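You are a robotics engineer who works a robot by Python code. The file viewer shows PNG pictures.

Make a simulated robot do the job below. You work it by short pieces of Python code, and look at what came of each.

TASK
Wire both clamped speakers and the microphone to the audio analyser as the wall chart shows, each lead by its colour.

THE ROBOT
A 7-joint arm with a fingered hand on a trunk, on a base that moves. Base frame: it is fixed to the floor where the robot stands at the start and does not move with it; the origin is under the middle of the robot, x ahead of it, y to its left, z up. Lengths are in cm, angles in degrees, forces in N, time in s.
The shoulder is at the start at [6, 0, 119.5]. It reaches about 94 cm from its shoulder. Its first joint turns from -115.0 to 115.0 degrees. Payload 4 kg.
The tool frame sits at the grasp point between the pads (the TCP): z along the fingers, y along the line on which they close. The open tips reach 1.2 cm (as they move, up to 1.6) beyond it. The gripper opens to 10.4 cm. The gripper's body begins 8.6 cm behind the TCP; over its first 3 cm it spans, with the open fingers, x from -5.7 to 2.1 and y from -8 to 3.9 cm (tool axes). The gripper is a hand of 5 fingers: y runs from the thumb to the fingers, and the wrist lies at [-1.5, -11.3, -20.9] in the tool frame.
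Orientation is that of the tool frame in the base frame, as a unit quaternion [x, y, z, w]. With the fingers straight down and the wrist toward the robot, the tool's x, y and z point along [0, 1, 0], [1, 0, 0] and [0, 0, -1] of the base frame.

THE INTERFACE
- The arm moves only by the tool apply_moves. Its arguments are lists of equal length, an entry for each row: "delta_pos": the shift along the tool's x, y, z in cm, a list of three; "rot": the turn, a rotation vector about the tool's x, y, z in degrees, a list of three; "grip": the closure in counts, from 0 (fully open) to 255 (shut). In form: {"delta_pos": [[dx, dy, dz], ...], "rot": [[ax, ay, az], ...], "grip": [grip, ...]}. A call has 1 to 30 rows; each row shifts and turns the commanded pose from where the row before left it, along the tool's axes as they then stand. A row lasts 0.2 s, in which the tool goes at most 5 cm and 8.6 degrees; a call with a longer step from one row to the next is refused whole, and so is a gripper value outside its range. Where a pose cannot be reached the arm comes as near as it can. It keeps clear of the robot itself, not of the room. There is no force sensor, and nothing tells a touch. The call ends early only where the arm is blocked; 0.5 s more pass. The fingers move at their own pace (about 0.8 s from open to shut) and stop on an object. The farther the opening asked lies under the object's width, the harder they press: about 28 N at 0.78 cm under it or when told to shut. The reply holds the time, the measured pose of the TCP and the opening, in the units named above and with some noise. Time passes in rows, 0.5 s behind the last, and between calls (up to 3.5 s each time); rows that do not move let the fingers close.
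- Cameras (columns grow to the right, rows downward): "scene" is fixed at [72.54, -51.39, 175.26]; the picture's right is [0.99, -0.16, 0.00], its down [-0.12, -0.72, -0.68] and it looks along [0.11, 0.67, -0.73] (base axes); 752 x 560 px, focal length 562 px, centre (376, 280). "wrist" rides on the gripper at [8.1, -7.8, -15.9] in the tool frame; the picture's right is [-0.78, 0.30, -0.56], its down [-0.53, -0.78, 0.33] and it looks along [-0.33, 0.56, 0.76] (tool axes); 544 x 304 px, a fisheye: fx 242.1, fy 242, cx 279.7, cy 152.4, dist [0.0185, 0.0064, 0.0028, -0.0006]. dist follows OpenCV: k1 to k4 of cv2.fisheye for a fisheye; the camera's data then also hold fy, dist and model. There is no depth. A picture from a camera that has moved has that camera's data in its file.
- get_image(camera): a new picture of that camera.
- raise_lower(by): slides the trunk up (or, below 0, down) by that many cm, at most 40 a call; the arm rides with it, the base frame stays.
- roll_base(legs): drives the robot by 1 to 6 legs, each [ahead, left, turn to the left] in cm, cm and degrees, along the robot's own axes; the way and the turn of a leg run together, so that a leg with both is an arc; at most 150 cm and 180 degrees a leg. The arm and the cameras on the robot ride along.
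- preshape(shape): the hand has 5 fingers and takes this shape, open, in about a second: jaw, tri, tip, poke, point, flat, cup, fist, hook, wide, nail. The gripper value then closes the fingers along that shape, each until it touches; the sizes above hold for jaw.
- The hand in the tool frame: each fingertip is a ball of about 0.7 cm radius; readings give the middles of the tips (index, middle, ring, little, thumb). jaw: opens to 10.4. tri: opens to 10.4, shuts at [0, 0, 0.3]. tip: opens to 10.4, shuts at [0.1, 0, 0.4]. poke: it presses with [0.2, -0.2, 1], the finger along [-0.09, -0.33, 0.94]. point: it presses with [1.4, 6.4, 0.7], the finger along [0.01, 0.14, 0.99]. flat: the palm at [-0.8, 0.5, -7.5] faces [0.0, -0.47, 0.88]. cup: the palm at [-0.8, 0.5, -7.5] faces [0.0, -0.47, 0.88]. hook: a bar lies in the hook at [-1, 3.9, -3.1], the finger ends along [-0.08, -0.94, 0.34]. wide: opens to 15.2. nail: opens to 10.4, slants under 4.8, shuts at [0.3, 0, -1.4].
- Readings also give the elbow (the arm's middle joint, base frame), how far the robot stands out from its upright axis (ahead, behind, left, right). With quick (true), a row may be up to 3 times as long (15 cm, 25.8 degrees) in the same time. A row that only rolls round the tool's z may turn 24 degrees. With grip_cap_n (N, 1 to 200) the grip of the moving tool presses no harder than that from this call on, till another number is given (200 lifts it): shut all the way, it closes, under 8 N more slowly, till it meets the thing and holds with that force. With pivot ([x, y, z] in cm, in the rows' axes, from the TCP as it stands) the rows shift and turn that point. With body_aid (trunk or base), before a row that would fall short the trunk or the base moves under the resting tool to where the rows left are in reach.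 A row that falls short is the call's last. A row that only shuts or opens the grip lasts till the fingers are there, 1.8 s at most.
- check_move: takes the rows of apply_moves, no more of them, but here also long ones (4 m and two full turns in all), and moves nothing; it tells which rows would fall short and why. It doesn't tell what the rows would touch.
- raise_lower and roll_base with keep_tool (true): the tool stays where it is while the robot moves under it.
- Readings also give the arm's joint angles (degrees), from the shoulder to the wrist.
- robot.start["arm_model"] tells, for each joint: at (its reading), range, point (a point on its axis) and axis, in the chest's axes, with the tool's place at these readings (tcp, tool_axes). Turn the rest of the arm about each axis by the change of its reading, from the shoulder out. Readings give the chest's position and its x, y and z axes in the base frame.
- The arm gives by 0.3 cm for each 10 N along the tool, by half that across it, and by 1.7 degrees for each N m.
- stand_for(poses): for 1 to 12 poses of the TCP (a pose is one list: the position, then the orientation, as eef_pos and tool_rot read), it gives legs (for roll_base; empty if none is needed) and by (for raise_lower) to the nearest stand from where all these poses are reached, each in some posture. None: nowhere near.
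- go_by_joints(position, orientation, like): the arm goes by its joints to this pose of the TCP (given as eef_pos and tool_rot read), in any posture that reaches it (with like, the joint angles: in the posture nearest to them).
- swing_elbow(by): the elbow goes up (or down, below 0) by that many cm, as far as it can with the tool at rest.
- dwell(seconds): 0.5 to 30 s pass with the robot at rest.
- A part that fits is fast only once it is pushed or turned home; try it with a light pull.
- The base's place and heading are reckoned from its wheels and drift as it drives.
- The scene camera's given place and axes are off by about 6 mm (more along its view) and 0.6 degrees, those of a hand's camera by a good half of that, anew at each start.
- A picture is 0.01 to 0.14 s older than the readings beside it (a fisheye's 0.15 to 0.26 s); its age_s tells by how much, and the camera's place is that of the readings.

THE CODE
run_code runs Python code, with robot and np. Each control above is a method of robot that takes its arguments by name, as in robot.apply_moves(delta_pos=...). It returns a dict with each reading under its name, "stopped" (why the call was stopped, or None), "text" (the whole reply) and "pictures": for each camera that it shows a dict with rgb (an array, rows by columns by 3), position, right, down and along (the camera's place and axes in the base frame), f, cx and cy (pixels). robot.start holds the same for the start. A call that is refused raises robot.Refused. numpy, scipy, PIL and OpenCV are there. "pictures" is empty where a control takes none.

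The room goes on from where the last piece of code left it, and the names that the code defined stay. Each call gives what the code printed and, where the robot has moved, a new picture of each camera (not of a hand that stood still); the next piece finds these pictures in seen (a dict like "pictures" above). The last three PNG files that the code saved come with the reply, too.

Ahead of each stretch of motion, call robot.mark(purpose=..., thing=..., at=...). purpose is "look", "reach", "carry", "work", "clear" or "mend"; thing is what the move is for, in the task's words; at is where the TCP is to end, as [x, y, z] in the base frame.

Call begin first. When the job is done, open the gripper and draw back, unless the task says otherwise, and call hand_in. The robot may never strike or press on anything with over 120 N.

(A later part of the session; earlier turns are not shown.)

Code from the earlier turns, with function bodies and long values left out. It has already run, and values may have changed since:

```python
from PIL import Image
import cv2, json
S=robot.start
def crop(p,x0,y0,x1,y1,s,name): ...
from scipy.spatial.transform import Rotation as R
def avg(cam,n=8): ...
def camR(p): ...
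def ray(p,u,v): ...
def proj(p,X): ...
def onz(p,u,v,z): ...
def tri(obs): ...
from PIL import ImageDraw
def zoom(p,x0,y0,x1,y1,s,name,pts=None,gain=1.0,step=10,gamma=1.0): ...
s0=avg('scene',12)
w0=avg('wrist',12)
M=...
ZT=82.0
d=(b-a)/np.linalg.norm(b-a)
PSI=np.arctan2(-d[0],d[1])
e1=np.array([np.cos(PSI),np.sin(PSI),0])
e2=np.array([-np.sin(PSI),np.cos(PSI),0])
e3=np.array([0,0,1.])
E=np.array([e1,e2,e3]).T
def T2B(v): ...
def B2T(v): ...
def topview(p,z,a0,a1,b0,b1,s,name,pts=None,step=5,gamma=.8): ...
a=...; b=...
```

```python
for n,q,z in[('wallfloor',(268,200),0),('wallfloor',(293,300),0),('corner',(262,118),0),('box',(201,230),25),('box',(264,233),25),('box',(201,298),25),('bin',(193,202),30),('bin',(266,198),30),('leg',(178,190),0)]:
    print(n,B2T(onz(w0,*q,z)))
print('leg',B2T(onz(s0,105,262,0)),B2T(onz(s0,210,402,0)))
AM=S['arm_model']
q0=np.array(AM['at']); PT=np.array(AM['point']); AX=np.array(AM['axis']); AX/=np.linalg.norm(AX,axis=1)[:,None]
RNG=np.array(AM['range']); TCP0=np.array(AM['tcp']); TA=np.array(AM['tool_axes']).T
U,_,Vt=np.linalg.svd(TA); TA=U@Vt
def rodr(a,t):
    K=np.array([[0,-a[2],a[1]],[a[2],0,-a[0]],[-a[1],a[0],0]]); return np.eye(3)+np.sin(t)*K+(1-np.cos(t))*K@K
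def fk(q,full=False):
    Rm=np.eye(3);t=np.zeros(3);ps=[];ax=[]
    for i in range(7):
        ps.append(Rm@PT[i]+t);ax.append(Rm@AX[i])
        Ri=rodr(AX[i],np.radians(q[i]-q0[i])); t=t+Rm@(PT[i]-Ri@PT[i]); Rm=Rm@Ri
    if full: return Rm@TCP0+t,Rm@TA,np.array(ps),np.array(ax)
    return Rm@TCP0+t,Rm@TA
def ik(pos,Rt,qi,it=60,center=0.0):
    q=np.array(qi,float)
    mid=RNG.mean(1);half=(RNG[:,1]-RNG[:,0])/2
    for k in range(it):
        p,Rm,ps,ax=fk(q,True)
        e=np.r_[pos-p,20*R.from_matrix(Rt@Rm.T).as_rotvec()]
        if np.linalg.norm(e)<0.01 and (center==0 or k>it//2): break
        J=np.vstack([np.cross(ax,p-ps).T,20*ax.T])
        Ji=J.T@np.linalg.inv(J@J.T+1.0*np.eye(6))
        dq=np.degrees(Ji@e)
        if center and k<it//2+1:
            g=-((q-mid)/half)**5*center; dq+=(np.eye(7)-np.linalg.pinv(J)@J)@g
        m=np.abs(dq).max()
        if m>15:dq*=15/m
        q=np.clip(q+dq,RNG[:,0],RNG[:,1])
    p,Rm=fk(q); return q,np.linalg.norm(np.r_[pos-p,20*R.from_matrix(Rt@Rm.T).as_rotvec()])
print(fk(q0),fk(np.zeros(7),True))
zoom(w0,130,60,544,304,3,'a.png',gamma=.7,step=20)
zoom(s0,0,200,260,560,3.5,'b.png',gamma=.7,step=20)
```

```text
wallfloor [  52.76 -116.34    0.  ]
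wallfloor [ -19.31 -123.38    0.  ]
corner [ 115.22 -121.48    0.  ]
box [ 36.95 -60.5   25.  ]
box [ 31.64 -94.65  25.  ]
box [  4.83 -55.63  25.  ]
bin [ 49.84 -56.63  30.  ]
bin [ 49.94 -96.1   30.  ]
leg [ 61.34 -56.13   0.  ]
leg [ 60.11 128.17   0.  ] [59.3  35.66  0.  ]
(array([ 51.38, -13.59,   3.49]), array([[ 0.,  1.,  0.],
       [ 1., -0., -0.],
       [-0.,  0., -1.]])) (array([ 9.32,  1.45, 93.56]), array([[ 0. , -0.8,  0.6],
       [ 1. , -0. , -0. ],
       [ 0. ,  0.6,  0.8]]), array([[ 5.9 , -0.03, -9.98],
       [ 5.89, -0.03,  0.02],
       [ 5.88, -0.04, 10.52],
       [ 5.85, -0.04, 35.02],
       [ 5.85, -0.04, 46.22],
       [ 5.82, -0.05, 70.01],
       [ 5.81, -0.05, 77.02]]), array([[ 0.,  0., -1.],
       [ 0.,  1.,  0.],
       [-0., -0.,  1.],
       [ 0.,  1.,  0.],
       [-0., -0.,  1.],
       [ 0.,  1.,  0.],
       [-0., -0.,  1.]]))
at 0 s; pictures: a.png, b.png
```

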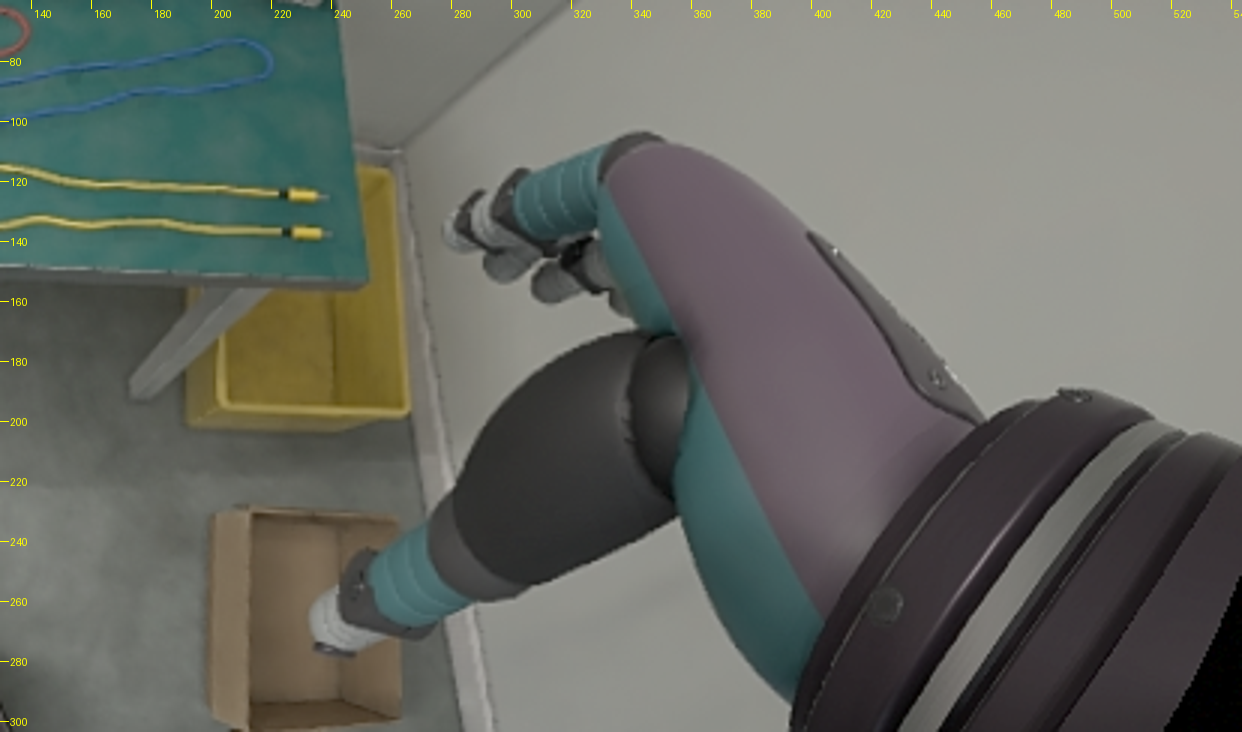

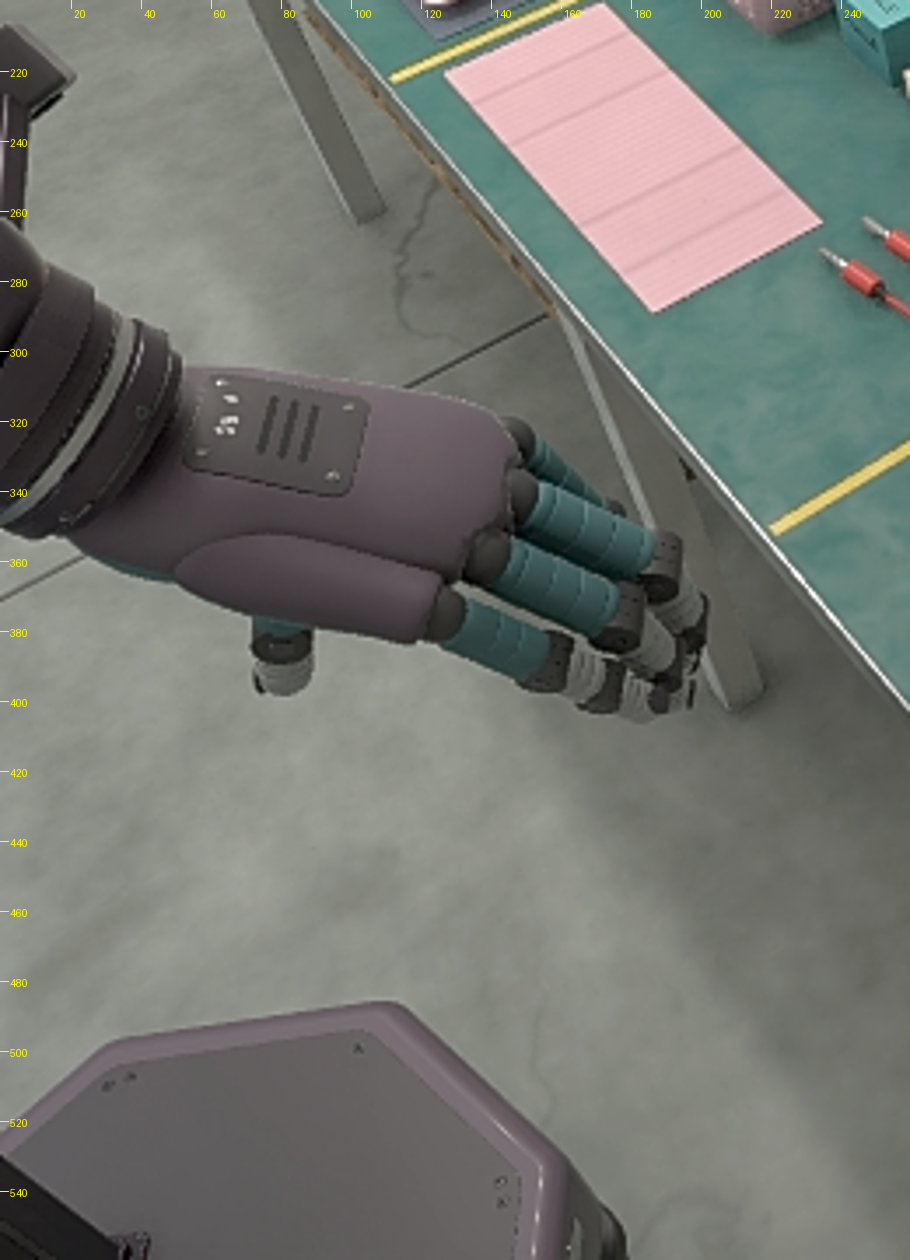

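```python
def toolR(p,q,th):
    p=np.array(p,float);p/=np.linalg.norm(p);q=np.array(q,float);q-=p*(p@q);q/=np.linalg.norm(q)
    t=np.radians(th); x=p*np.cos(t)+q*np.sin(t); z=p*np.sin(t)-q*np.cos(t)
    return np.array([x,np.cross(z,x),z]).T
def Rz(d): return R.from_euler('z',d,degrees=True).as_matrix()
def poses(th):
    return {
 'pR':((72,3.5,83),toolR((0,1,0),e3,th)),
 'pB':((67,-22,83),toolR((-.3,1,0),e3,th)),
 'pY':((59,-54,83),toolR((0,-1,0),e3,th)),
 'hRef':((85,-17.5,86),toolR((1,0,0),e3,th)),
 'hMic':((84,-35.4,87.5),toolR((1,0,0),e3,th)),
 'hTst':((85,-51,86),toolR((1,0,0),e3,th)),
 'vL':((103,-35,97),toolR((0,0,-1),(0,1,0),th)),
 'vFL':((103,-35,97),toolR((0,0,-1),(-1,1,0),th)),
 'vF':((103,-35,97),toolR((0,0,-1),(-1,0,0),th)),
 'vR':((103,-35,97),toolR((0,0,-1),(0,-1,0),th)),
 }
def solve_stand(a,b,hd,z,pos,Rt,qi=None):
    Rb=Rz(hd); pp=Rb.T@(np.array(pos)-[a,b,z]); return ik(pp,Rb.T@Rt,[0,20,0,100,0,20,0] if qi is None else qi,center=15)
for st in[(30,-22,0,119.4),(35,-22,0,115),(30,-22,-20,119.4),(30,-10,-25,119.4)]:
    print(st)
    for k,(pos,Rt) in poses(35).items():
        q,e=solve_stand(*st,pos,Rt); print('  ',k,q.round(0),round(e,2))
```

```text
(30, -22, 0, 119.4)
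   pR [  7.  74.  31. 121.  -4. -52.   7.] 0.0
   pB [ 80.  84.  43. 120.  -5.   6. -62.] 0.0
   pY [-28. 112. -72. 102.  66.  61. 130.] 0.0
   hRef [-75.  96. -64. 105.  65.  24.  98.] 0.0
   hMic [-22.  63. -27. 114.  52. -25.  63.] 0.0
   hTst [ 17.  62. -10. 103.  32. -32.  49.] 0.0
   vL [-32.  77. -53.  72. -30.  17.  35.] 0.0
   vFL [ -3.  58. -19.  90. -23. -33. -36.] 0.0
   vF [  61.  104.   94.   71.  -57.   42. -124.] 0.0
   vR [  -1.  100.   77.    2.  -45.  115. -172.] 30.38
(35, -22, 0, 115)
   pR [  5.  68.  33. 133.   1. -58.   9.] 0.0
   pB [ 88.  76.  43. 130.   2.   7. -71.] 0.0
   pY [-28. 106. -71. 114.  66.  55. 121.] 0.0
   hRef [-81.  86. -63. 116.  61.  21.  96.] 0.0
   hMic [-23.  53. -29. 126.  46. -28.  66.] 0.0
   hTst [ 20.  53. -11. 115.  25. -34.  53.] 0.0
   vL [-38.  69. -56.  86. -36.  12.  38.] 0.0
   vFL [ -2.  47. -19. 102. -25. -35. -38.] 0.0
   vF [  70.   99.   92.   84.  -57.   40. -116.] 0.0
   vR [   6.   96.   79.    2.  -42.  115. -172.] 23.44
(30, -22, -20, 119.4)
   pR [-13.  76.  35. 120.  -0. -51.   2.] 0.0
   pB [ 57.  85.  43. 121.  -2.   3. -64.] 0.0
   pY [-51. 111. -71. 103.  65.  63. 132.] 0.0
   hRef [-95.  93. -62. 102.  54.  24. 108.] 0.0
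   hMic [-47.  64. -29. 113.  57. -23.  61.] 0.0
   hTst [ -7.  62. -12. 104.  35. -32.  50.] 0.0
   vL [-52.  76. -50.  71. -33.  20.  37.] 0.0
   vFL [-30.  59. -26.  90. -21. -34. -30.] 0.0
   vF [  40.  104.   94.   72.  -59.   40. -121.] 0.0
   vR [ -5. 122.  11.   2.  37. 115. 172.] 36.94
(30, -10, -25, 119.4)
   pR [ 16.  84.  41. 125. -11. -40. -19.] 0.0
   pB [ 58.  79.  41. 109.   6.  24. -74.] 0.0
   pY [-35. 111. -77.  90.  63.  58. 127.] 0.0
   hRef [-74.  76. -45. 109.  82.  -6.  56.] 0.0
   hMic [-22.  60. -16. 109.  38. -31.  55.] 0.0
   hTst [ 11.  65.  -1.  92.  27. -27.  37.] 0.0
   vL [-47.  78. -54.  70. -29.   9.  30.] 0.0
   vFL [ -5.  59.  -2.  83. -39. -29. -39.] 0.0
   vF [  36.  104.   98.   55.  -49.   54. -137.] 0.0
   vR [ -3. 126.  10.   2.  33. 115. 172.] 45.36
at 0 s; pictures: none, as the robot has not moved
```

```python
zoom(s0,250,185,420,325,7,'a.png',gamma=.9)
lid=[T2B(v) for v in[(80,-6.2,88.2),(91.5,-6.2,88.2),(91.5,-19.4,103),(80,-19.4,103),(80,-12.8,95.6),(80,-9.5,91.9),(80,-6.2,82)]]
zoom(w0,10,0,150,80,9,'b.png',pts=proj(w0,lid),gamma=.9)
print(proj(w0,lid)); print(proj(s0,lid))
```

```text
[[ 62.71  40.31]
 [ 76.25  10.37]
 [127.79 -28.63]
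 [115.28  -1.21]
 [ 85.85  20.67]
 [ 73.59  30.79]
 [ 65.42  56.29]]
[[303.95 262.05]
 [344.84 238.48]
 [384.15 217.32]
 [338.36 243.79]
 [319.83 253.62]
 [311.6  257.99]
 [306.51 281.38]]
at 0 s; pictures: a.png, b.png
```

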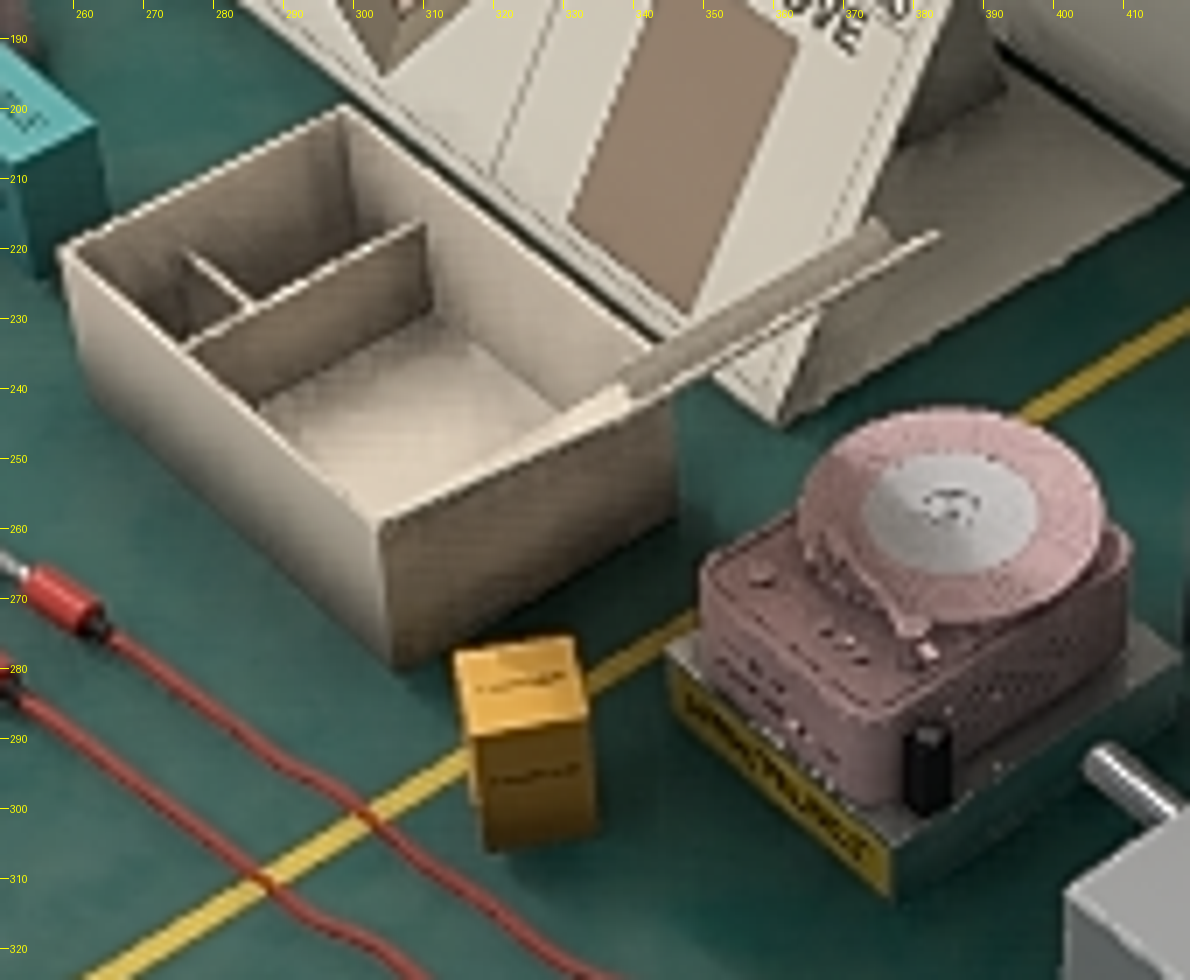

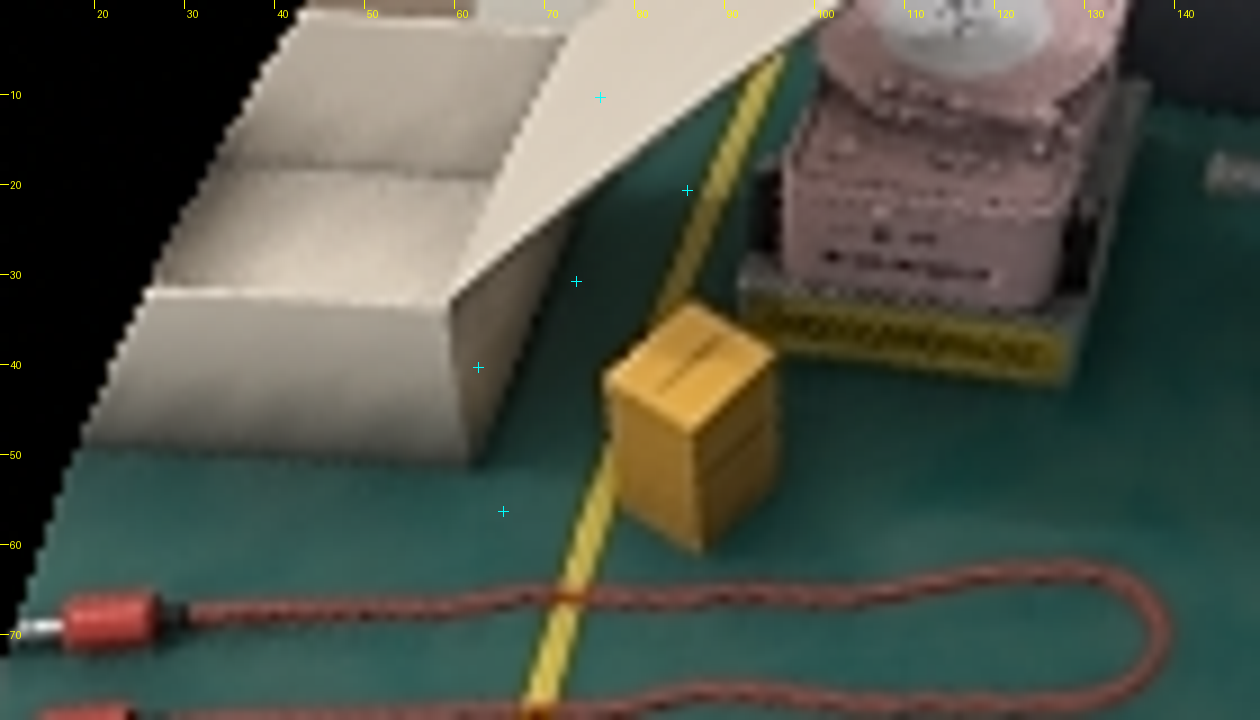

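```python
robot.mark(purpose='reach',thing='plug of a lead',at=[51.7,-13.5,122.8])
r=robot.preshape(shape='nail'); print(r['text'])
s1=avg('scene',6); w1=avg('wrist',6)
zoom(w1,180,60,460,304,4,'a.png',gamma=.7,step=20)
zoom(s1,0,260,240,440,5,'b.png',gamma=.7,step=20)
```

```text
t: 0.9
eef_pos: [51.7, -13.46, 122.76]
tool_rot: [0.707, 0.707, -0.001, 0.001]
opening: 10.33
shape: nail
fingertips: [[-0.02, 5.82, 0.3], [-0.83, -0.39, -4.33], [-2.52, -0.64, -5.08], [-3.6, -0.91, -5.61], [-0.06, -5.89, 0.24]]
joint angles: [20.4, 6.4, -3.5, 100.9, 22.5, 40.4, -36.8]
elbow: [9.51, -1.13, 154.32]
trunk travel left (down, up): [-77.5, 21.5]
robot x, y, heading: [0.26, 0.1, 0.0]
stands out: [58.3, 27.6, 27.6, 27.6]
chest position: [0.08, 0.08, 119.43]
chest axes: [[1.0, 0.0, -0.0009], [0.0, 1.0, -0.0003], [0.0009, 0.0003, 1.0]]
at 1 s; pictures: scene, wrist, a.png, b.png
```

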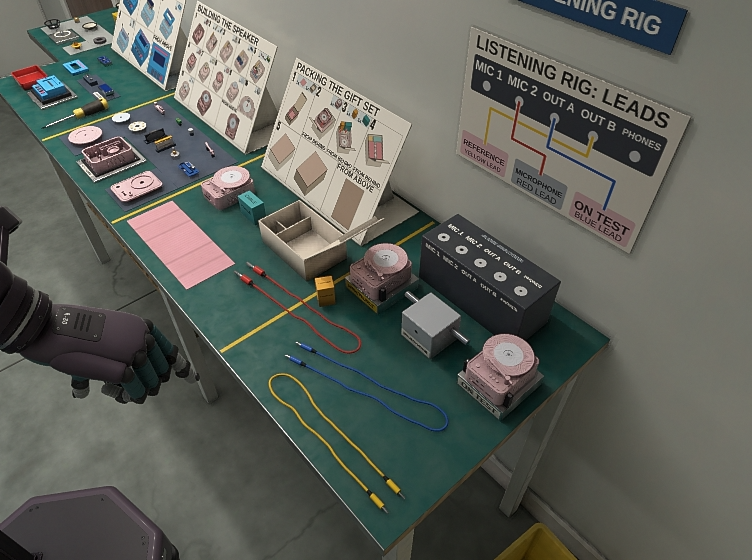

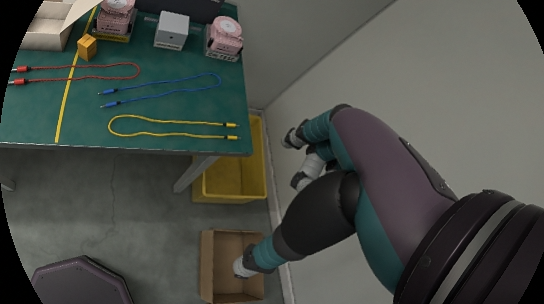

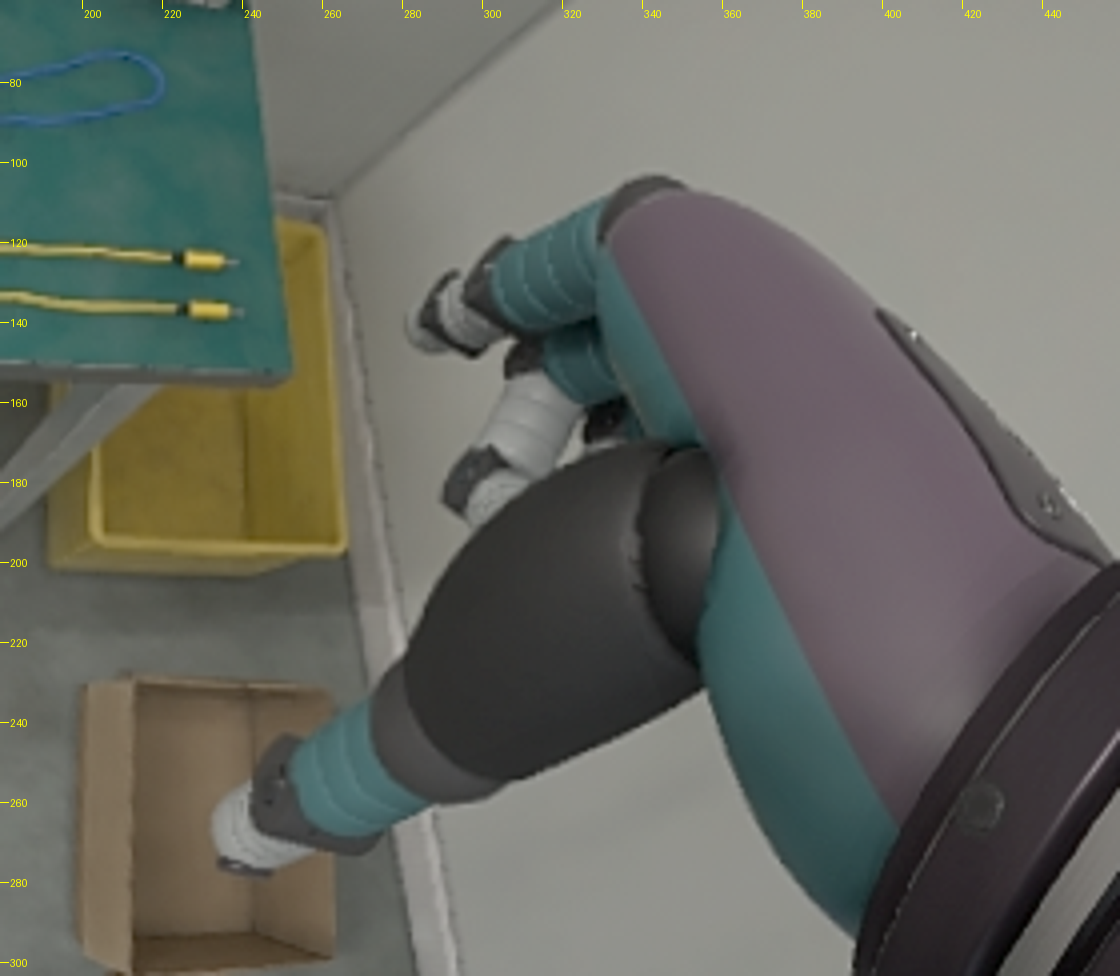

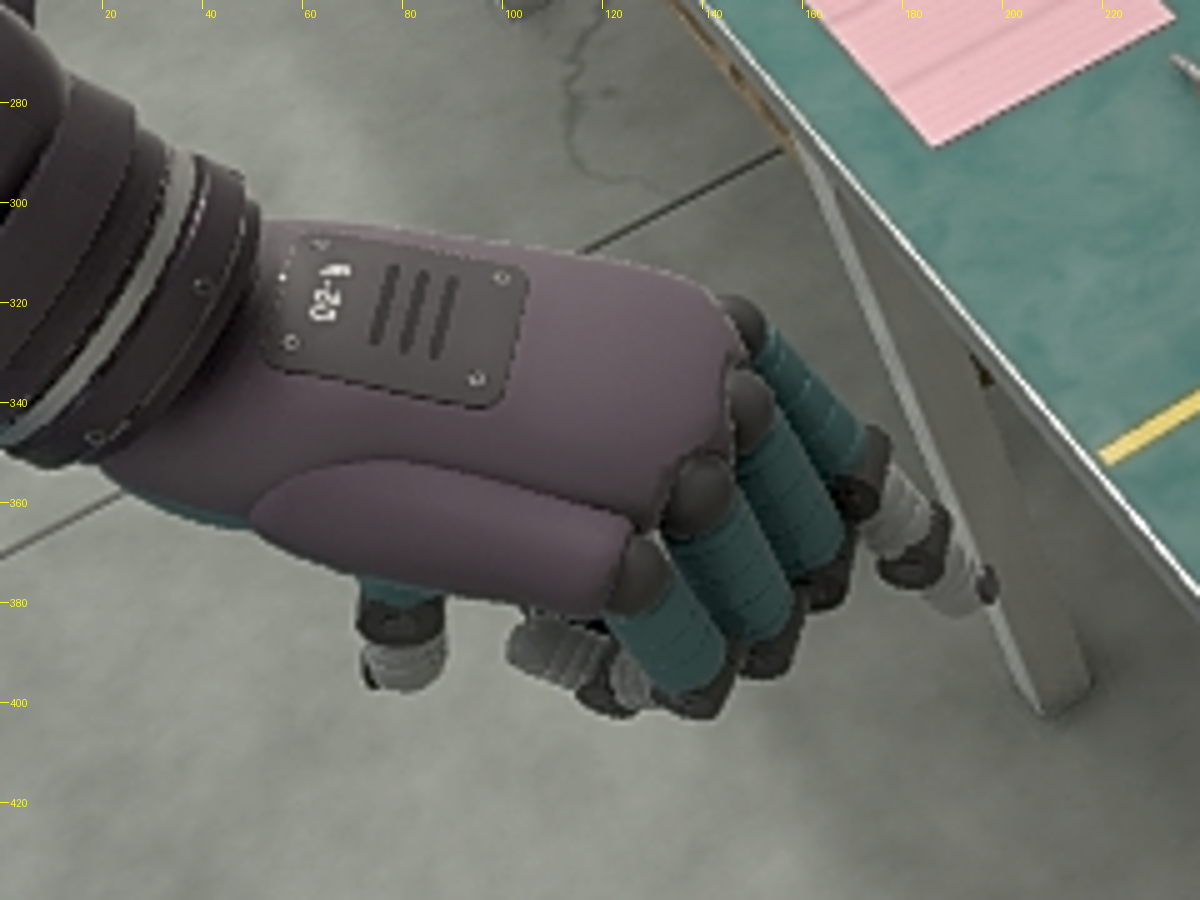

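```python
def pose(r): return np.array(r['eef_pos'],float),R.from_quat(r['tool_rot']).as_matrix()
P,Rt=pose(r)
ft=np.array(r['fingertips'])
print(proj(s1,P+ft@Rt.T)); print(proj(w1,P+ft@Rt.T))
def onx(p,u,v,x,off):
    o,d=ray(p,u-off[0],v-off[1]); o=(o-P)@Rt; d=d@Rt; return o+d*(x-o[0])/d[0]
zoom(s1,60,300,220,420,8,'a.png',gamma=.6,pts=proj(s1,P+ft@Rt.T))
zoom(w1,220,90,380,290,6,'b.png',gamma=.6,pts=proj(w1,P+ft@Rt.T))
```

```text
[[186.36 375.16]
 [112.9  364.83]
 [105.16 374.75]
 [ 98.6  381.28]
 [ 75.71 390.18]]
[[293.1  142.18]
 [318.52 193.43]
 [342.32 205.39]
 [357.31 213.99]
 [250.22 264.78]]
at 1 s; pictures: a.png, b.png
```

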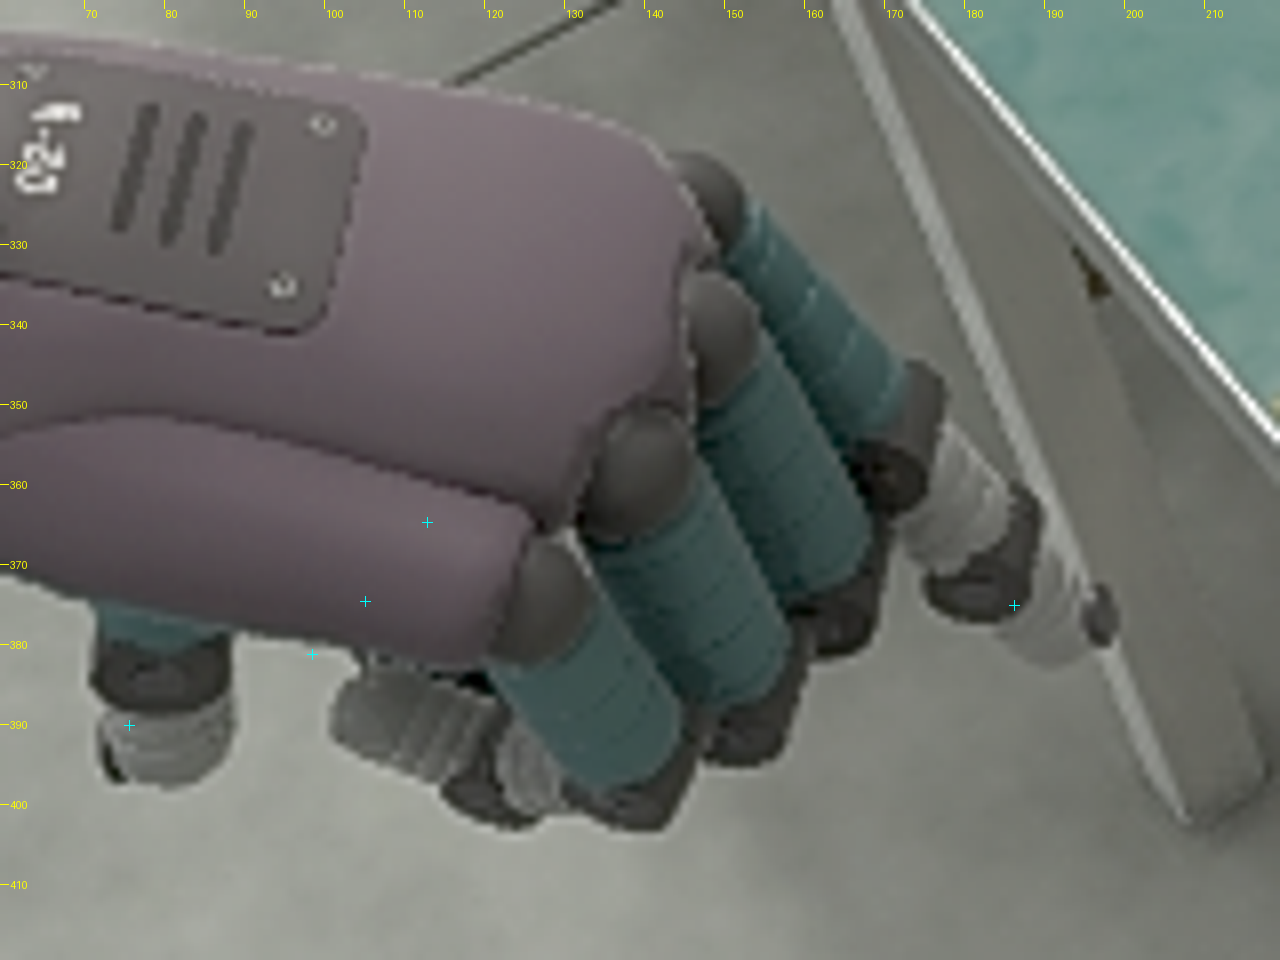

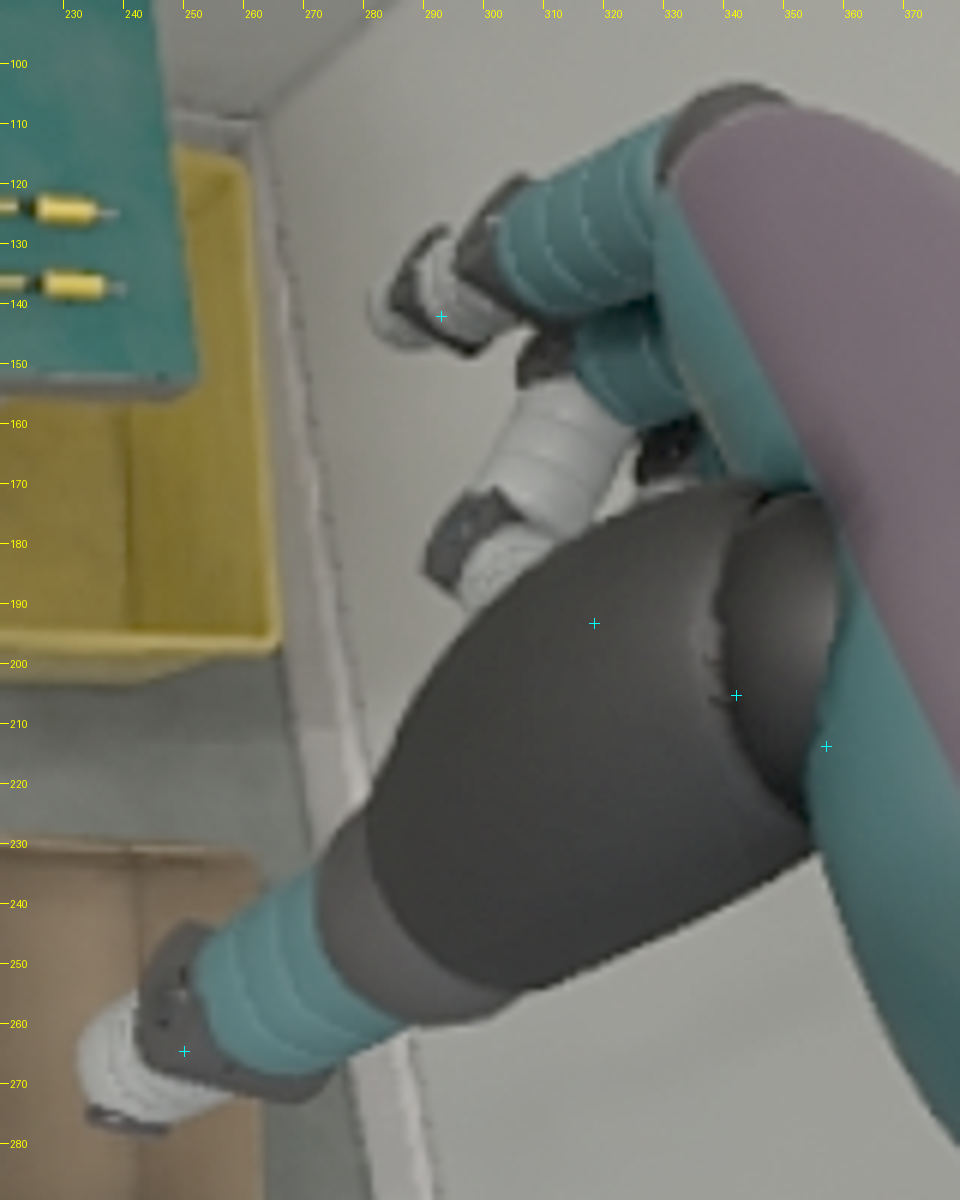

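```python
off=(5,1)
for n,uv,x in[('little tip',(106,388),-3.9),('little DIP',(122,394),-4.2),('little PIP',(138,394),-4.4),('little MCP',(126,374),-4.6),('ring PIP',(152,385),-2.8),('ring MCP',(139,358),-2.9),('mid PIP',(162,372),-1.0),('mid MCP',(147,341),-1.0),('idx MCP',(146,325),1.),('idx PIP',(171,354),.6),('idx DIP',(183,368),.3),('idx tip',(191,376),0)]:
    print(n,onx(s1,*uv,x,off))
for n,uv,x in[('mid DIP',(301,182),-.9),('mid PIP',(316,152),-1.0),('idx PIP',(308,131),.6),('idx DIP',(296,137),.3),('idx MCP',(343,121),1)]:
    print('w',n,onx(w1,*uv,x,(-4,0)))
```

```text
little tip [-3.9  -0.83 -5.03]
little DIP [-4.2   0.41 -4.09]
little PIP [-4.4   1.94 -4.  ]
little MCP [-4.6   2.03 -7.79]
ring PIP [-2.8   2.82 -2.95]
ring MCP [-2.9   3.01 -7.79]
mid PIP [-1.    3.52 -2.5 ]
mid MCP [-1.    3.57 -7.89]
idx MCP [ 1.    3.28 -8.01]
idx PIP [ 0.6   4.53 -3.31]
idx DIP [ 0.3   5.21 -0.97]
idx tip [0.   5.78 0.29]
w mid DIP [-0.9   1.18 -2.2 ]
w mid PIP [-1.    3.9  -2.99]
w idx PIP [ 0.6   4.74 -3.49]
w idx DIP [ 0.3   5.43 -1.3 ]
w idx MCP [ 1.    2.9  -7.92]
at 1 s; pictures: none, as the robot has not moved
```

```python
from scipy.spatial.transform import Slerp
TH=40
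def Rx(d): return R.from_euler('x',d,degrees=True).as_matrix()
def seqs():
    pB=((67,-22,83),toolR((-.3,1,0),e3,TH)); pR=((72,3.5,83),toolR((0,1,0),e3,TH)); pY=((60,-54,83),toolR((0,-1,0),e3,TH))
    hT=((85,-51,86),toolR((1,0,0),e3,TH)); hM=((84,-35.4,87.5),toolR((1,0,0),e3,TH)); hR=((85,-17,86),toolR((1,0,0),(0,-1,1),TH))
    vL=lambda b:((103,b,97),toolR((0,0,-1),(0,1,0),TH)); vF=((103,-40.6,97),toolR((0,0,-1),(-1,0,0),TH))
    mid=((72,-38,100),toolR((1,0,0),e3,TH))
    return [('pB',pB),('hT',hT),('pR',pR),('hM',hM),('pB',pB),('vA',vL(-35.5)),('m',mid),('pY',pY),('m',mid),('vF',vF),('m',mid),('pY',pY),('hR',hR),('pR',pR),('v2',vL(-30.5))]
def sim(a,b,hd,z,verbose=True,cen=2):
    q=q0.copy(); Rb=Rz(hd); o=np.array([a,b,z]); p,Rm=fk(q); p=Rb@p+o; Rm=Rb@Rm; worst=999; out=[]
    for n,(pos,Rt) in seqs():
        sl=Slerp([0,1],R.from_matrix([Rm,Rt])); em=0
        for t in np.linspace(0,1,16)[1:]:
            pp=p+(np.array(pos)-p)*t+e3*8*np.sin(np.pi*t)
            q,e=ik(Rb.T@(pp-o),Rb.T@sl(t).as_matrix(),q,it=8,center=cen); em=max(em,e)
            worst=min(worst,np.min(np.minimum(q-RNG[:,0],RNG[:,1]-q)))
        p=np.array(pos,float);Rm=Rt
        el=Rb@fk(q,True)[2][3]+o
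        if verbose: print('  ',n,q.round(0),round(em,2),el.round(0))
    return worst
for st in[(27,-20,-10,119.4),(27,-20,-10,112),(24,-20,0,115)]:
    print(st); print(sim(*st))
```

```text
(27, -20, -10, 119.4)
   pB [  35.   68.   12.  112.   80.   42. -123.] 0.0 [ 56. -44. 132.]
   hT [-25.  85. -53.  98. 164.  26. -45.] 5.78 [ 66. -12. 122.]
   pR [-71.  82. -39. 117. 164.  69. -82.] 1.67 [ 50.   9. 124.]
   hM [-56.  90. -59. 109. 155.  16. -10.] 2.85 [ 57.   4. 120.]
   pB [-34. 103. -59. 112. 138. 115. -99.] 0.25 [ 64.  -7. 112.]
   vA [-42. 104. -99.  64.  83.  35. -36.] 0.0 [ 61.  -3. 111.]
   m [-64.  85. -77. 137. 139.  39.  -4.] 0.0 [ 53.   7. 122.]
   pY [  1.  72. -18.  94. 144. -50.  25.] 0.0 [ 65. -27. 130.]
   m [-16.  33. -20. 137.  38. -37.  56.] 0.0 [ 52. -19. 149.]
   vF [ 43.  91.  75.  49. 158. -49.  38.] 0.12 [ 54. -49. 119.]
   m [ 62. 155. 115. 137. 164. 109.  93.] 11.86 [ 37. -35.  88.]
   pY [ 38. 155. 147.  96. 131. 115. 146.] 14.64 [ 43. -32.  88.]
   hR [ 13. 155. 147. 114. 164.  95. 128.] 16.7 [ 46. -27.  88.]
   pR [ 60. 150.  71. 123. 164.  59.  68.] 22.64 [ 39. -37.  89.]
   v2 [  4. 123. 141.  63. 160.  82.  -1.] 21.81 [ 61. -28. 100.]
0.0
(27, -20, -10, 112)
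   pB [  33.   54.   10.  118.   78.   45. -114.] 0.0 [ 54. -40. 132.]
   hT [-22.  70. -50. 103. 164.  22. -54.] 2.26 [ 65. -14. 124.]
   pR [-73.  69. -44. 124. 156.  66. -80.] 0.0 [ 48.   8. 124.]
   hM [-54.  73. -59. 114. 155.  13. -24.] 0.0 [ 57.   2. 122.]
   pB [ -28.   81.  -57.  118.  117.  106. -106.] 0.0 [ 66. -10. 117.]
   vA [-43.  95. -96.  66.  77.  37. -40.] 0.0 [ 62.  -2. 109.]
   m [-67.  71. -90. 137. 119.  35.  -1.] 0.0 [ 51.   7. 124.]
   pY [-37. 108. -81. 100.  58.  66. 133.] 0.0 [ 62.  -6. 101.]
   m [-45.  22. -52. 137.  47. -20.  45.] 0.01 [ 44. -13. 144.]
   vF [  4.  69. -36.  51.  98.  78. 172.] 5.95 [ 64. -29. 125.]
   m [ 67.  93.  98. 152. 164. 115. 149.] 32.42 [ 40. -55. 110.]
   pY [ 33. 155. 147. 102. 125. 115. 135.] 15.58 [ 44. -31.  80.]
   hR [  9. 155. 147. 116. 164. 106. 128.] 24.4 [ 47. -26.  80.]
   pR [ 36. 155. 107. 136. 164.  82.  54.] 26.45 [ 43. -32.  80.]
   v2 [  3. 118. 144.  65. 162.  88.  -7.] 23.6 [ 63. -28.  96.]
0.0
(24, -20, 0, 115)
   pB [  40.   60.    9.  111.   78.   46. -112.] 0.0 [ 53. -40. 132.]
   hT [-11.  76. -50.  95. 164.  20. -50.] 2.42 [ 63. -14. 124.]
   pR [-59.  76. -44. 118. 157.  68. -79.] 0.0 [ 48.   9. 124.]
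   hM [-39.  78. -57. 107. 156.  11. -23.] 0.0 [ 56.   2. 122.]
   pB [ -18.   89.  -58.  111.  124.  107. -101.] 0.0 [ 63.  -9. 116.]
   vA [-27.  99. -99.  56.  77.  38. -33.] 0.0 [ 61.  -4. 110.]
   m [-52.  76. -84. 132. 126.  35.  -1.] 0.0 [ 51.   7. 124.]
   pY [-24. 110. -80.  92.  57.  68. 138.] 0.01 [ 60.  -7. 103.]
   m [-52.  75. -83. 132. 126.  34.  -2.] 0.0 [ 51.   6. 124.]
   vF [ 18.  77. -35.  38.  98.  76. 172.] 7.54 [ 62. -30. 123.]
   m [ 81.  96.  92. 151. 164. 107. 151.] 29.68 [ 36. -54. 111.]
   pY [ 44. 154. 147.  92. 133. 115. 144.] 12.19 [ 41. -31.  84.]
   hR [ 20. 155. 147. 109. 164.  99. 127.] 17.29 [ 44. -25.  83.]
   pR [ 51. 155. 104. 131. 164.  77.  51.] 27.87 [ 39. -32.  83.]
   v2 [ 12. 116. 144.  55. 162.  80.  -4.] 24.63 [ 61. -26. 100.]
0.0
at 1 s; pictures: none, as the robot has not moved
```

```python
def track(q,pos,Rt,w=0.1,it=6):
    q=q.copy()
    for k in range(it):
        p,Rm,ps,ax=fk(q,True)
        e=np.r_[pos-p,20*R.from_matrix(Rt@Rm.T).as_rotvec()]
        J=np.vstack([np.cross(ax,p-ps).T,20*ax.T]); Ji=J.T@np.linalg.inv(J@J.T+0.5*np.eye(6))
        dq=np.degrees(Ji@e)
        if k<2:
            g=np.zeros(7); g[2]=-w*q[2]; dq+=(np.eye(7)-np.linalg.pinv(J)@J)@g
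        m=np.abs(dq).max()
        if m>15:dq*=15/m
        q=np.clip(q+dq,RNG[:,0],RNG[:,1])
    p,Rm=fk(q); return q,np.linalg.norm(np.r_[pos-p,20*R.from_matrix(Rt@Rm.T).as_rotvec()])
def sim(a,b,hd,z,verbose=True,w=.2):
    Rb=Rz(hd); o=np.array([a,b,z]); sq=seqs(); p,Rm=sq[0][1]; p=np.array(p,float)
    q,e=ik(Rb.T@(p-o),Rb.T@Rm,[10,60,0,110,-70,-50,0]); worst=999
    for n,(pos,Rt) in sq:
        sl=Slerp([0,1],R.from_matrix([Rm,Rt])); em=0; m6=999
        for t in np.linspace(0,1,16)[1:]:
            pp=p+(np.array(pos)-p)*t+e3*8*np.sin(np.pi*t)
            q,e=track(q,Rb.T@(pp-o),Rb.T@sl(t).as_matrix(),w); em=max(em,e); m6=min(m6,abs(q[5]))
            worst=min(worst,np.min(np.minimum(q-RNG[:,0],RNG[:,1]-q)))
        p=np.array(pos,float);Rm=Rt
        el=Rb@fk(q,True)[2][3]+o
        if verbose: print('  ',n,q.round(0),round(em,2),round(m6),el.round(0))
    return worst
for st,w in[((30,-20,-10,130),.3),((30,-20,-10,130),.03),((30,-24,-10,136),.1),((30,-22,-10,122),.1)]:
    print(st,w); print(sim(*st,w=w))
```

```text
(30, -20, -10, 130) 0.3
   pB [ 27.  86.  -0. 102. -88. -52.  45.] 0.0 52 [ 64. -42. 133.]
   hT [ 20.  81.   2.  92.  24. -46.  48.] 0.0 46 [ 66. -38. 136.]
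   pR [-25.  87.   6. 107. -18. -63.  42.] 0.0 49 [ 70. -12. 132.]
   hM [ -5.  78.  -0. 103.  44. -53.  55.] 0.0 53 [ 70. -24. 138.]
   pB [ 18.  86.  -8. 102. -81. -61.  46.] 0.0 55 [ 67. -37. 132.]
   vA [-39.  91. -57.  66.  -9.  11.  28.] 0.0 0 [ 66.  -4. 129.]
   m [ -8.  58. -11. 135.  30. -56.  72.] 0.0 1 [ 65. -22. 149.]
   pY [ 19.  86.   2.  86. 116. -57.  46.] 0.0 50 [ 66. -38. 133.]
   m [  2.  57.  -2. 135.  31. -61.  64.] 0.0 51 [ 64. -27. 149.]
   vF [ 45.  99.  69.  50. 164. -44.  26.] 0.41 19 [ 56. -49. 125.]
   m [ 99. 140.  64. 135. 164.  93. 121.] 1.61 1 [ 28. -42. 103.]
   pY [ 77. 155.  99.  86. 160. 115. 172.] 6.43 98 [ 37. -36.  98.]
   hR [ 66. 155.  89. 109. 164.  78. 137.] 18.57 78 [ 40. -35.  98.]
   pR [ 52. 135.  53. 107. 164.  36. 104.] 17.7 36 [ 47. -43. 105.]
   v2 [-44.  93. -60.  60. 164. -20. 172.] 17.77 1 [ 65.  -1. 128.]
0.0
(30, -20, -10, 130) 0.03
   pB [ 24.  86.  -2. 102. -87. -54.  45.] 0.0 54 [ 65. -41. 133.]
   hT [ 24.  81.   6.  92.  23. -47.  43.] 0.0 47 [ 64. -40. 136.]
   pR [-14.  89.  14. 107. -21. -59.  31.] 0.0 50 [ 71. -19. 131.]
   hM [  9.  79.  14. 103.  40. -62.  43.] 0.0 62 [ 68. -32. 137.]
   pB [ 14.  87. -11. 102. -79. -65.  47.] 0.0 62 [ 68. -35. 132.]
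   vA [-38.  89. -53.  66. -25.  11.  41.] 0.0 0 [ 67.  -5. 131.]
   m [-33.  67. -34. 135.  22. -45. 100.] 0.0 1 [ 65.  -8. 144.]
   pY [-33. 118. -62.  86.  58.  53. 151.] 0.0 6 [ 64.  -9. 114.]
   m [-32.  66. -33. 135.  23. -46.  99.] 0.0 4 [ 65.  -9. 144.]
   vF [ 18.  82.  -6.  50.  80.  62. 172.] 0.16 3 [ 66. -37. 135.]
   m [ 94. 132.  64. 135. 164.  95. 130.] 6.96 59 [ 30. -46. 106.]
   pY [ 76. 155. 102.  86. 157. 115. 171.] 7.49 99 [ 37. -36.  98.]
   hR [ 65. 155.  90. 110. 164.  79. 136.] 19.31 79 [ 40. -35.  98.]
   pR [ 40. 124.  49. 107. 164.  37. 128.] 18.47 37 [ 54. -43. 110.]
   v2 [-44.  93. -60.  60. 164. -21. 172.] 17.54 1 [ 65.  -1. 128.]
0.0
(30, -24, -10, 136) 0.1
   pB [ 21.  96.   0.  95. -80. -53.  41.] 0.0 53 [ 66. -43. 132.]
   hT [ 24.  91.  12.  86.  24. -54.  39.] 0.0 53 [ 65. -45. 135.]
   pR [-24.  97.  12.  95. -16. -59.  35.] 0.0 56 [ 69. -17. 131.]
   hM [ -2.  88.   9.  95.  45. -61.  49.] 0.0 61 [ 70. -30. 137.]
   pB [ -2. 100. -18.  95. -62. -75.  49.] 0.0 61 [ 70. -30. 130.]
   vA [-41.  99. -57.  58. -12.  16.  39.] 0.0 1 [ 65.  -7. 131.]
   m [-40.  77. -26. 129.  36. -46. 101.] 0.0 1 [ 65.  -8. 144.]
   pY [  6.  96.  -6.  79. 131. -51.  44.] 0.0 25 [ 69. -35. 133.]
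   m [-23.  72. -13. 129.  39. -56.  83.] 0.0 37 [ 68. -18. 147.]
   vF [ 15.  88.  -6.  50.  85.  59. 167.] 0.0 9 [ 68. -40. 137.]
   m [ 83. 127.  53. 129. 164.  97. 149.] 3.04 57 [ 34. -53. 115.]
   pY [ 74. 155.  99.  80. 157. 115. 172.] 8.07 101 [ 37. -40. 104.]
   hR [ 62. 155.  83.  99. 164.  69. 146.] 16.28 69 [ 40. -39. 104.]
   pR [ 39. 139.  53.  95. 164.  33. 121.] 14.76 33 [ 51. -43. 110.]
   v2 [  8. 129. 115.  56. 164.  76.  23.] 26.69 41 [ 62. -33. 114.]
0.0
(30, -22, -10, 122) 0.1
   pB [ 23.  72.  -0. 114. -86. -53.  46.] 0.0 53 [ 64. -41. 133.]
   hT [ 14.  67.  -1. 103.  28. -43.  50.] 0.0 43 [ 65. -36. 136.]
   pR [-24.  74.  10. 117. -14. -59.  39.] 0.0 46 [ 68. -15. 132.]
   hM [ -9.  64.  -1. 113.  50. -49.  52.] 0.0 49 [ 67. -23. 137.]
   pB [ 14.  73.  -9. 114. -80. -62.  48.] 0.0 51 [ 66. -36. 132.]
   vA [-26.  67. -23.  71. -76.  27.  62.] 0.0 1 [ 67. -14. 135.]
   m [  55.   59.   55.  142. -140.   80.  172.] 9.77 27 [ 48. -50. 140.]
   pY [  76.  139.   84.  104. -164.  115.  172.] 20.47 102 [ 37. -46.  96.]
   m [  69.   88.   71.  142. -151.  100.  170.] 19.89 100 [ 43. -57. 123.]
   vF [  34.  131.  147.   64. -103.   81.  172.] 24.11 81 [ 55. -41.  99.]
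   m [   5.  155.  147.  137.  -57. -108.  172.] 66.15 27 [ 50. -27.  90.]
   pY [  10.  121.  147.    9.  -89. -115.  172.] 66.0 109 [ 64. -33. 104.]
   hR [ -15.  124.  147.   56.  -15. -115.  172.] 70.83 115 [ 65. -21. 103.]
   pR [-37. 155. 147. 135. -34. -80. 172.] 53.49 80 [ 49. -16.  90.]
   v2 [  3. 130. 142.  70. -24. -85. 172.] 40.86 84 [ 62. -29. 100.]
0.0
at 1 s; pictures: none, as the robot has not moved
```

```python
import pickle,time
def hand_spheres(w=1.5):
    L=[]
    def seg(a,b,ra,rb,n=4):
        for t in np.linspace(0,1,n): L.append((*(np.array(a)*(1-t)+np.array(b)*t),ra*(1-t)+rb*t))
    seg((0,-w,.4),(.2,-w-1,-1.7),.7,.9);seg((.2,-w-1,-1.7),(.4,-w/2-3,-5),.9,1.2);seg((.4,-w/2-3,-5),(.2,-3.5,-9),1.2,2.1)
    seg((0,w,.4),(.2,w+.8,-1.3),.7,.8);seg((.2,w+.8,-1.3),(.6,w/2+2.8,-3.4),.8,.9);seg((.6,w/2+2.8,-3.4),(1,3.1,-8),.9,1.0)
    for tp,dip,pip,mcp in[((-.83,-.39,-4.33),(-.9,1.2,-2.4),(-1,3.6,-2.8),(-1,3.4,-7.9)),((-2.52,-.64,-5.08),(-2.7,.9,-3.2),(-2.8,2.9,-3.2),(-2.9,3,-7.9)),((-3.6,-.91,-5.61),(-4,.5,-4.3),(-4.3,2,-4.3),(-4.6,2,-8.1))]:
        seg(tp,dip,.7,.8,3);seg(dip,pip,.8,.9,3);seg(pip,mcp,.9,1.)
    for x in(.4,-1.6,-3.7): seg((x,1.8,-9),(x*.8-.3,-4.5,-13),2,2.2,5)
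    seg((-1.5,-7.3,-15.6),(-1.5,-11.3,-20.9),4.6,5.2)
    seg((8.4,-8.3,-16.6),(4,-9,-18),2.5,1.5)
    return np.array(L)
OBS={'table':((54.7,-60.7,70),(117,200,82)),'wall':((117,-200,0),(130,200,250)),'an':((100,-49.3,82),(111.3,-22,95)),
 'mic':((86,-39.7,82),(94.3,-31.2,89.8)),'ref':((87,-23.5,82),(98,-14.5,91)),'refb':((85.8,-24,82),(99.5,-13.5,84)),'tst':((87,-57,82),(98,-48,91)),'tstb':((85.8,-57.8,82),(99.5,-47.4,84)),
 'orange':((78,-15.7,82),(82,-11.3,87.5)),'gift':((80,-6.3,82),(92,12,88.7)),'poster':((97,-5,82),(117,25,112))}
LID=[(80,91.7),(-6.2,88.5),(-19.4,103),(-17.5,104.8)]
def clear(posT,RT,w=1.5,skip=()):
    H=hand_spheres(w); C=np.asarray(posT)+H[:,:3]@RT.T; out={}
    for k,(lo,hi) in OBS.items():
        if k in skip: continue
        d=np.linalg.norm(np.maximum(np.maximum(np.array(lo)-C,C-np.array(hi)),0),axis=1)-H[:,3]; out[k]=d.min()
    da=np.maximum(np.maximum(LID[0][0]-C[:,0],C[:,0]-LID[0][1]),0); m=[]
    for A,B in[(LID[1],LID[2]),(LID[2],LID[3])]:
        A=np.array(A);B=np.array(B);t=np.clip((C[:,1:]-A)@(B-A)/((B-A)@(B-A)),0,1)
        m.append((np.hypot(da,np.linalg.norm(C[:,1:]-A-t[:,None]*(B-A),axis=1))-H[:,3]).min())
    out['lid']=min(m); return out
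def mn(c,n=3): return [(k,round(float(c[k]),1)) for k in sorted(c,key=c.get)[:n]]
st=(28,-20,-10,129.4); Rb=Rz(st[2]); o=np.array([st[0],st[1],st[3]])
posH=np.array([66,-30,106.]); RH=toolR((-.3,1,0),e3,25)
qH,e=ik(Rb.T@(posH-o),Rb.T@RH,[20,50,0,120,-70,-50,40]); 
for i in range(20): qH,e=track(qH,Rb.T@(posH-o),Rb.T@RH,.5)
print(qH,e)
for t in np.linspace(0,1,9):
    p,Rm=fk(q0+(qH-q0)*t); print((Rb@p+o),mn(clear(Rb@p+o,Rb@Rm,5.9)))
CAMP=np.array([8.1,-7.8,-15.9]); CAMR=Rt.T@camR(w1); CAMP=(w1['position']-P)@Rt; print(CAMP,CAMR)
def vcam(posT,RT):
    Rb_=E@RT; c=dict(w0); c['position']=T2B(posT)+Rb_@CAMP; M_=Rb_@CAMR; c['right'],c['down'],c['along']=M_.T; return c
key={'ref':(87,-17,86),'mic':(86,-35.4,87.5),'tst':(87,-51,86),'M2':(103,-30.5,95),'OB':(103,-40.6,95),'B2':(69,-21,82.5),'R2':(73.5,3.5,82.5),'Y2':(62.7,-54,82.5)}
for pp,RR in[(posH,RH),((68,-28,96),toolR((-.3,1,0),e3,40)),((69,-21,86),toolR((-.3,1,0),e3,40))]:
    c=vcam(pp,RR); print({k:proj(c,T2B(v)).round(0).tolist() for k,v in key.items()},mn(clear(pp,RR)))
```

```text
[  32.19   37.14   -0.    123.47 -107.73  -46.34   65.12] 1.5076241628008035e-14
[ 76.24 -42.31 132.89] [('wall', 33.3), ('lid', 37.0), ('an', 40.9)]
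[ 74.96 -47.98 128.54] [('wall', 34.7), ('tst', 36.9), ('an', 37.6)]
[ 74.47 -52.09 125.32] [('tst', 34.1), ('wall', 35.3), ('an', 35.8)]
[ 74.96 -54.07 122.41] [('tst', 31.5), ('an', 33.7), ('lid', 34.6)]
[ 75.95 -53.51 119.14] [('tst', 28.3), ('an', 30.5), ('lid', 32.0)]
[ 76.49 -50.28 115.27] [('tst', 24.5), ('an', 26.6), ('mic', 27.9)]
[ 75.45 -44.69 111.16] [('tst', 20.9), ('mic', 22.1), ('an', 24.2)]
[ 72.02 -37.52 107.72] [('lid', 17.3), ('mic', 19.1), ('tst', 21.6)]
[ 66. -30. 106.] [('lid', 11.7), ('mic', 20.9), ('ref', 21.0)]
[  8.08  -7.9  -16.07] [[-0.78 -0.53 -0.34]
 [ 0.3  -0.78  0.55]
 [-0.56  0.33  0.76]]
{'ref': [266.0, 119.0], 'mic': [343.0, 169.0], 'tst': [405.0, 212.0], 'M2': [368.0, 84.0], 'OB': [407.0, 110.0], 'B2': [223.0, 202.0], 'R2': [155.0, 118.0], 'Y2': [357.0, 333.0]} [('lid', 15.1), ('table', 22.9), ('mic', 23.2)]
{'ref': [291.0, 104.0], 'mic': [396.0, 146.0], 'tst': [483.0, 192.0], 'M2': [404.0, 42.0], 'OB': [458.0, 63.0], 'B2': [247.0, 209.0], 'R2': [168.0, 126.0], 'Y2': [439.0, 366.0]} [('lid', 12.0), ('table', 13.0), ('mic', 14.7)]
{'ref': [330.0, 69.0], 'mic': [475.0, 122.0], 'tst': [564.0, 180.0], 'M2': [460.0, 3.0], 'OB': [521.0, 30.0], 'B2': [279.0, 212.0], 'R2': [163.0, 102.0], 'Y2': [533.0, 403.0]} [('table', 3.0), ('orange', 7.1), ('mic', 11.1)]
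at 1 s; pictures: none, as the robot has not moved
```

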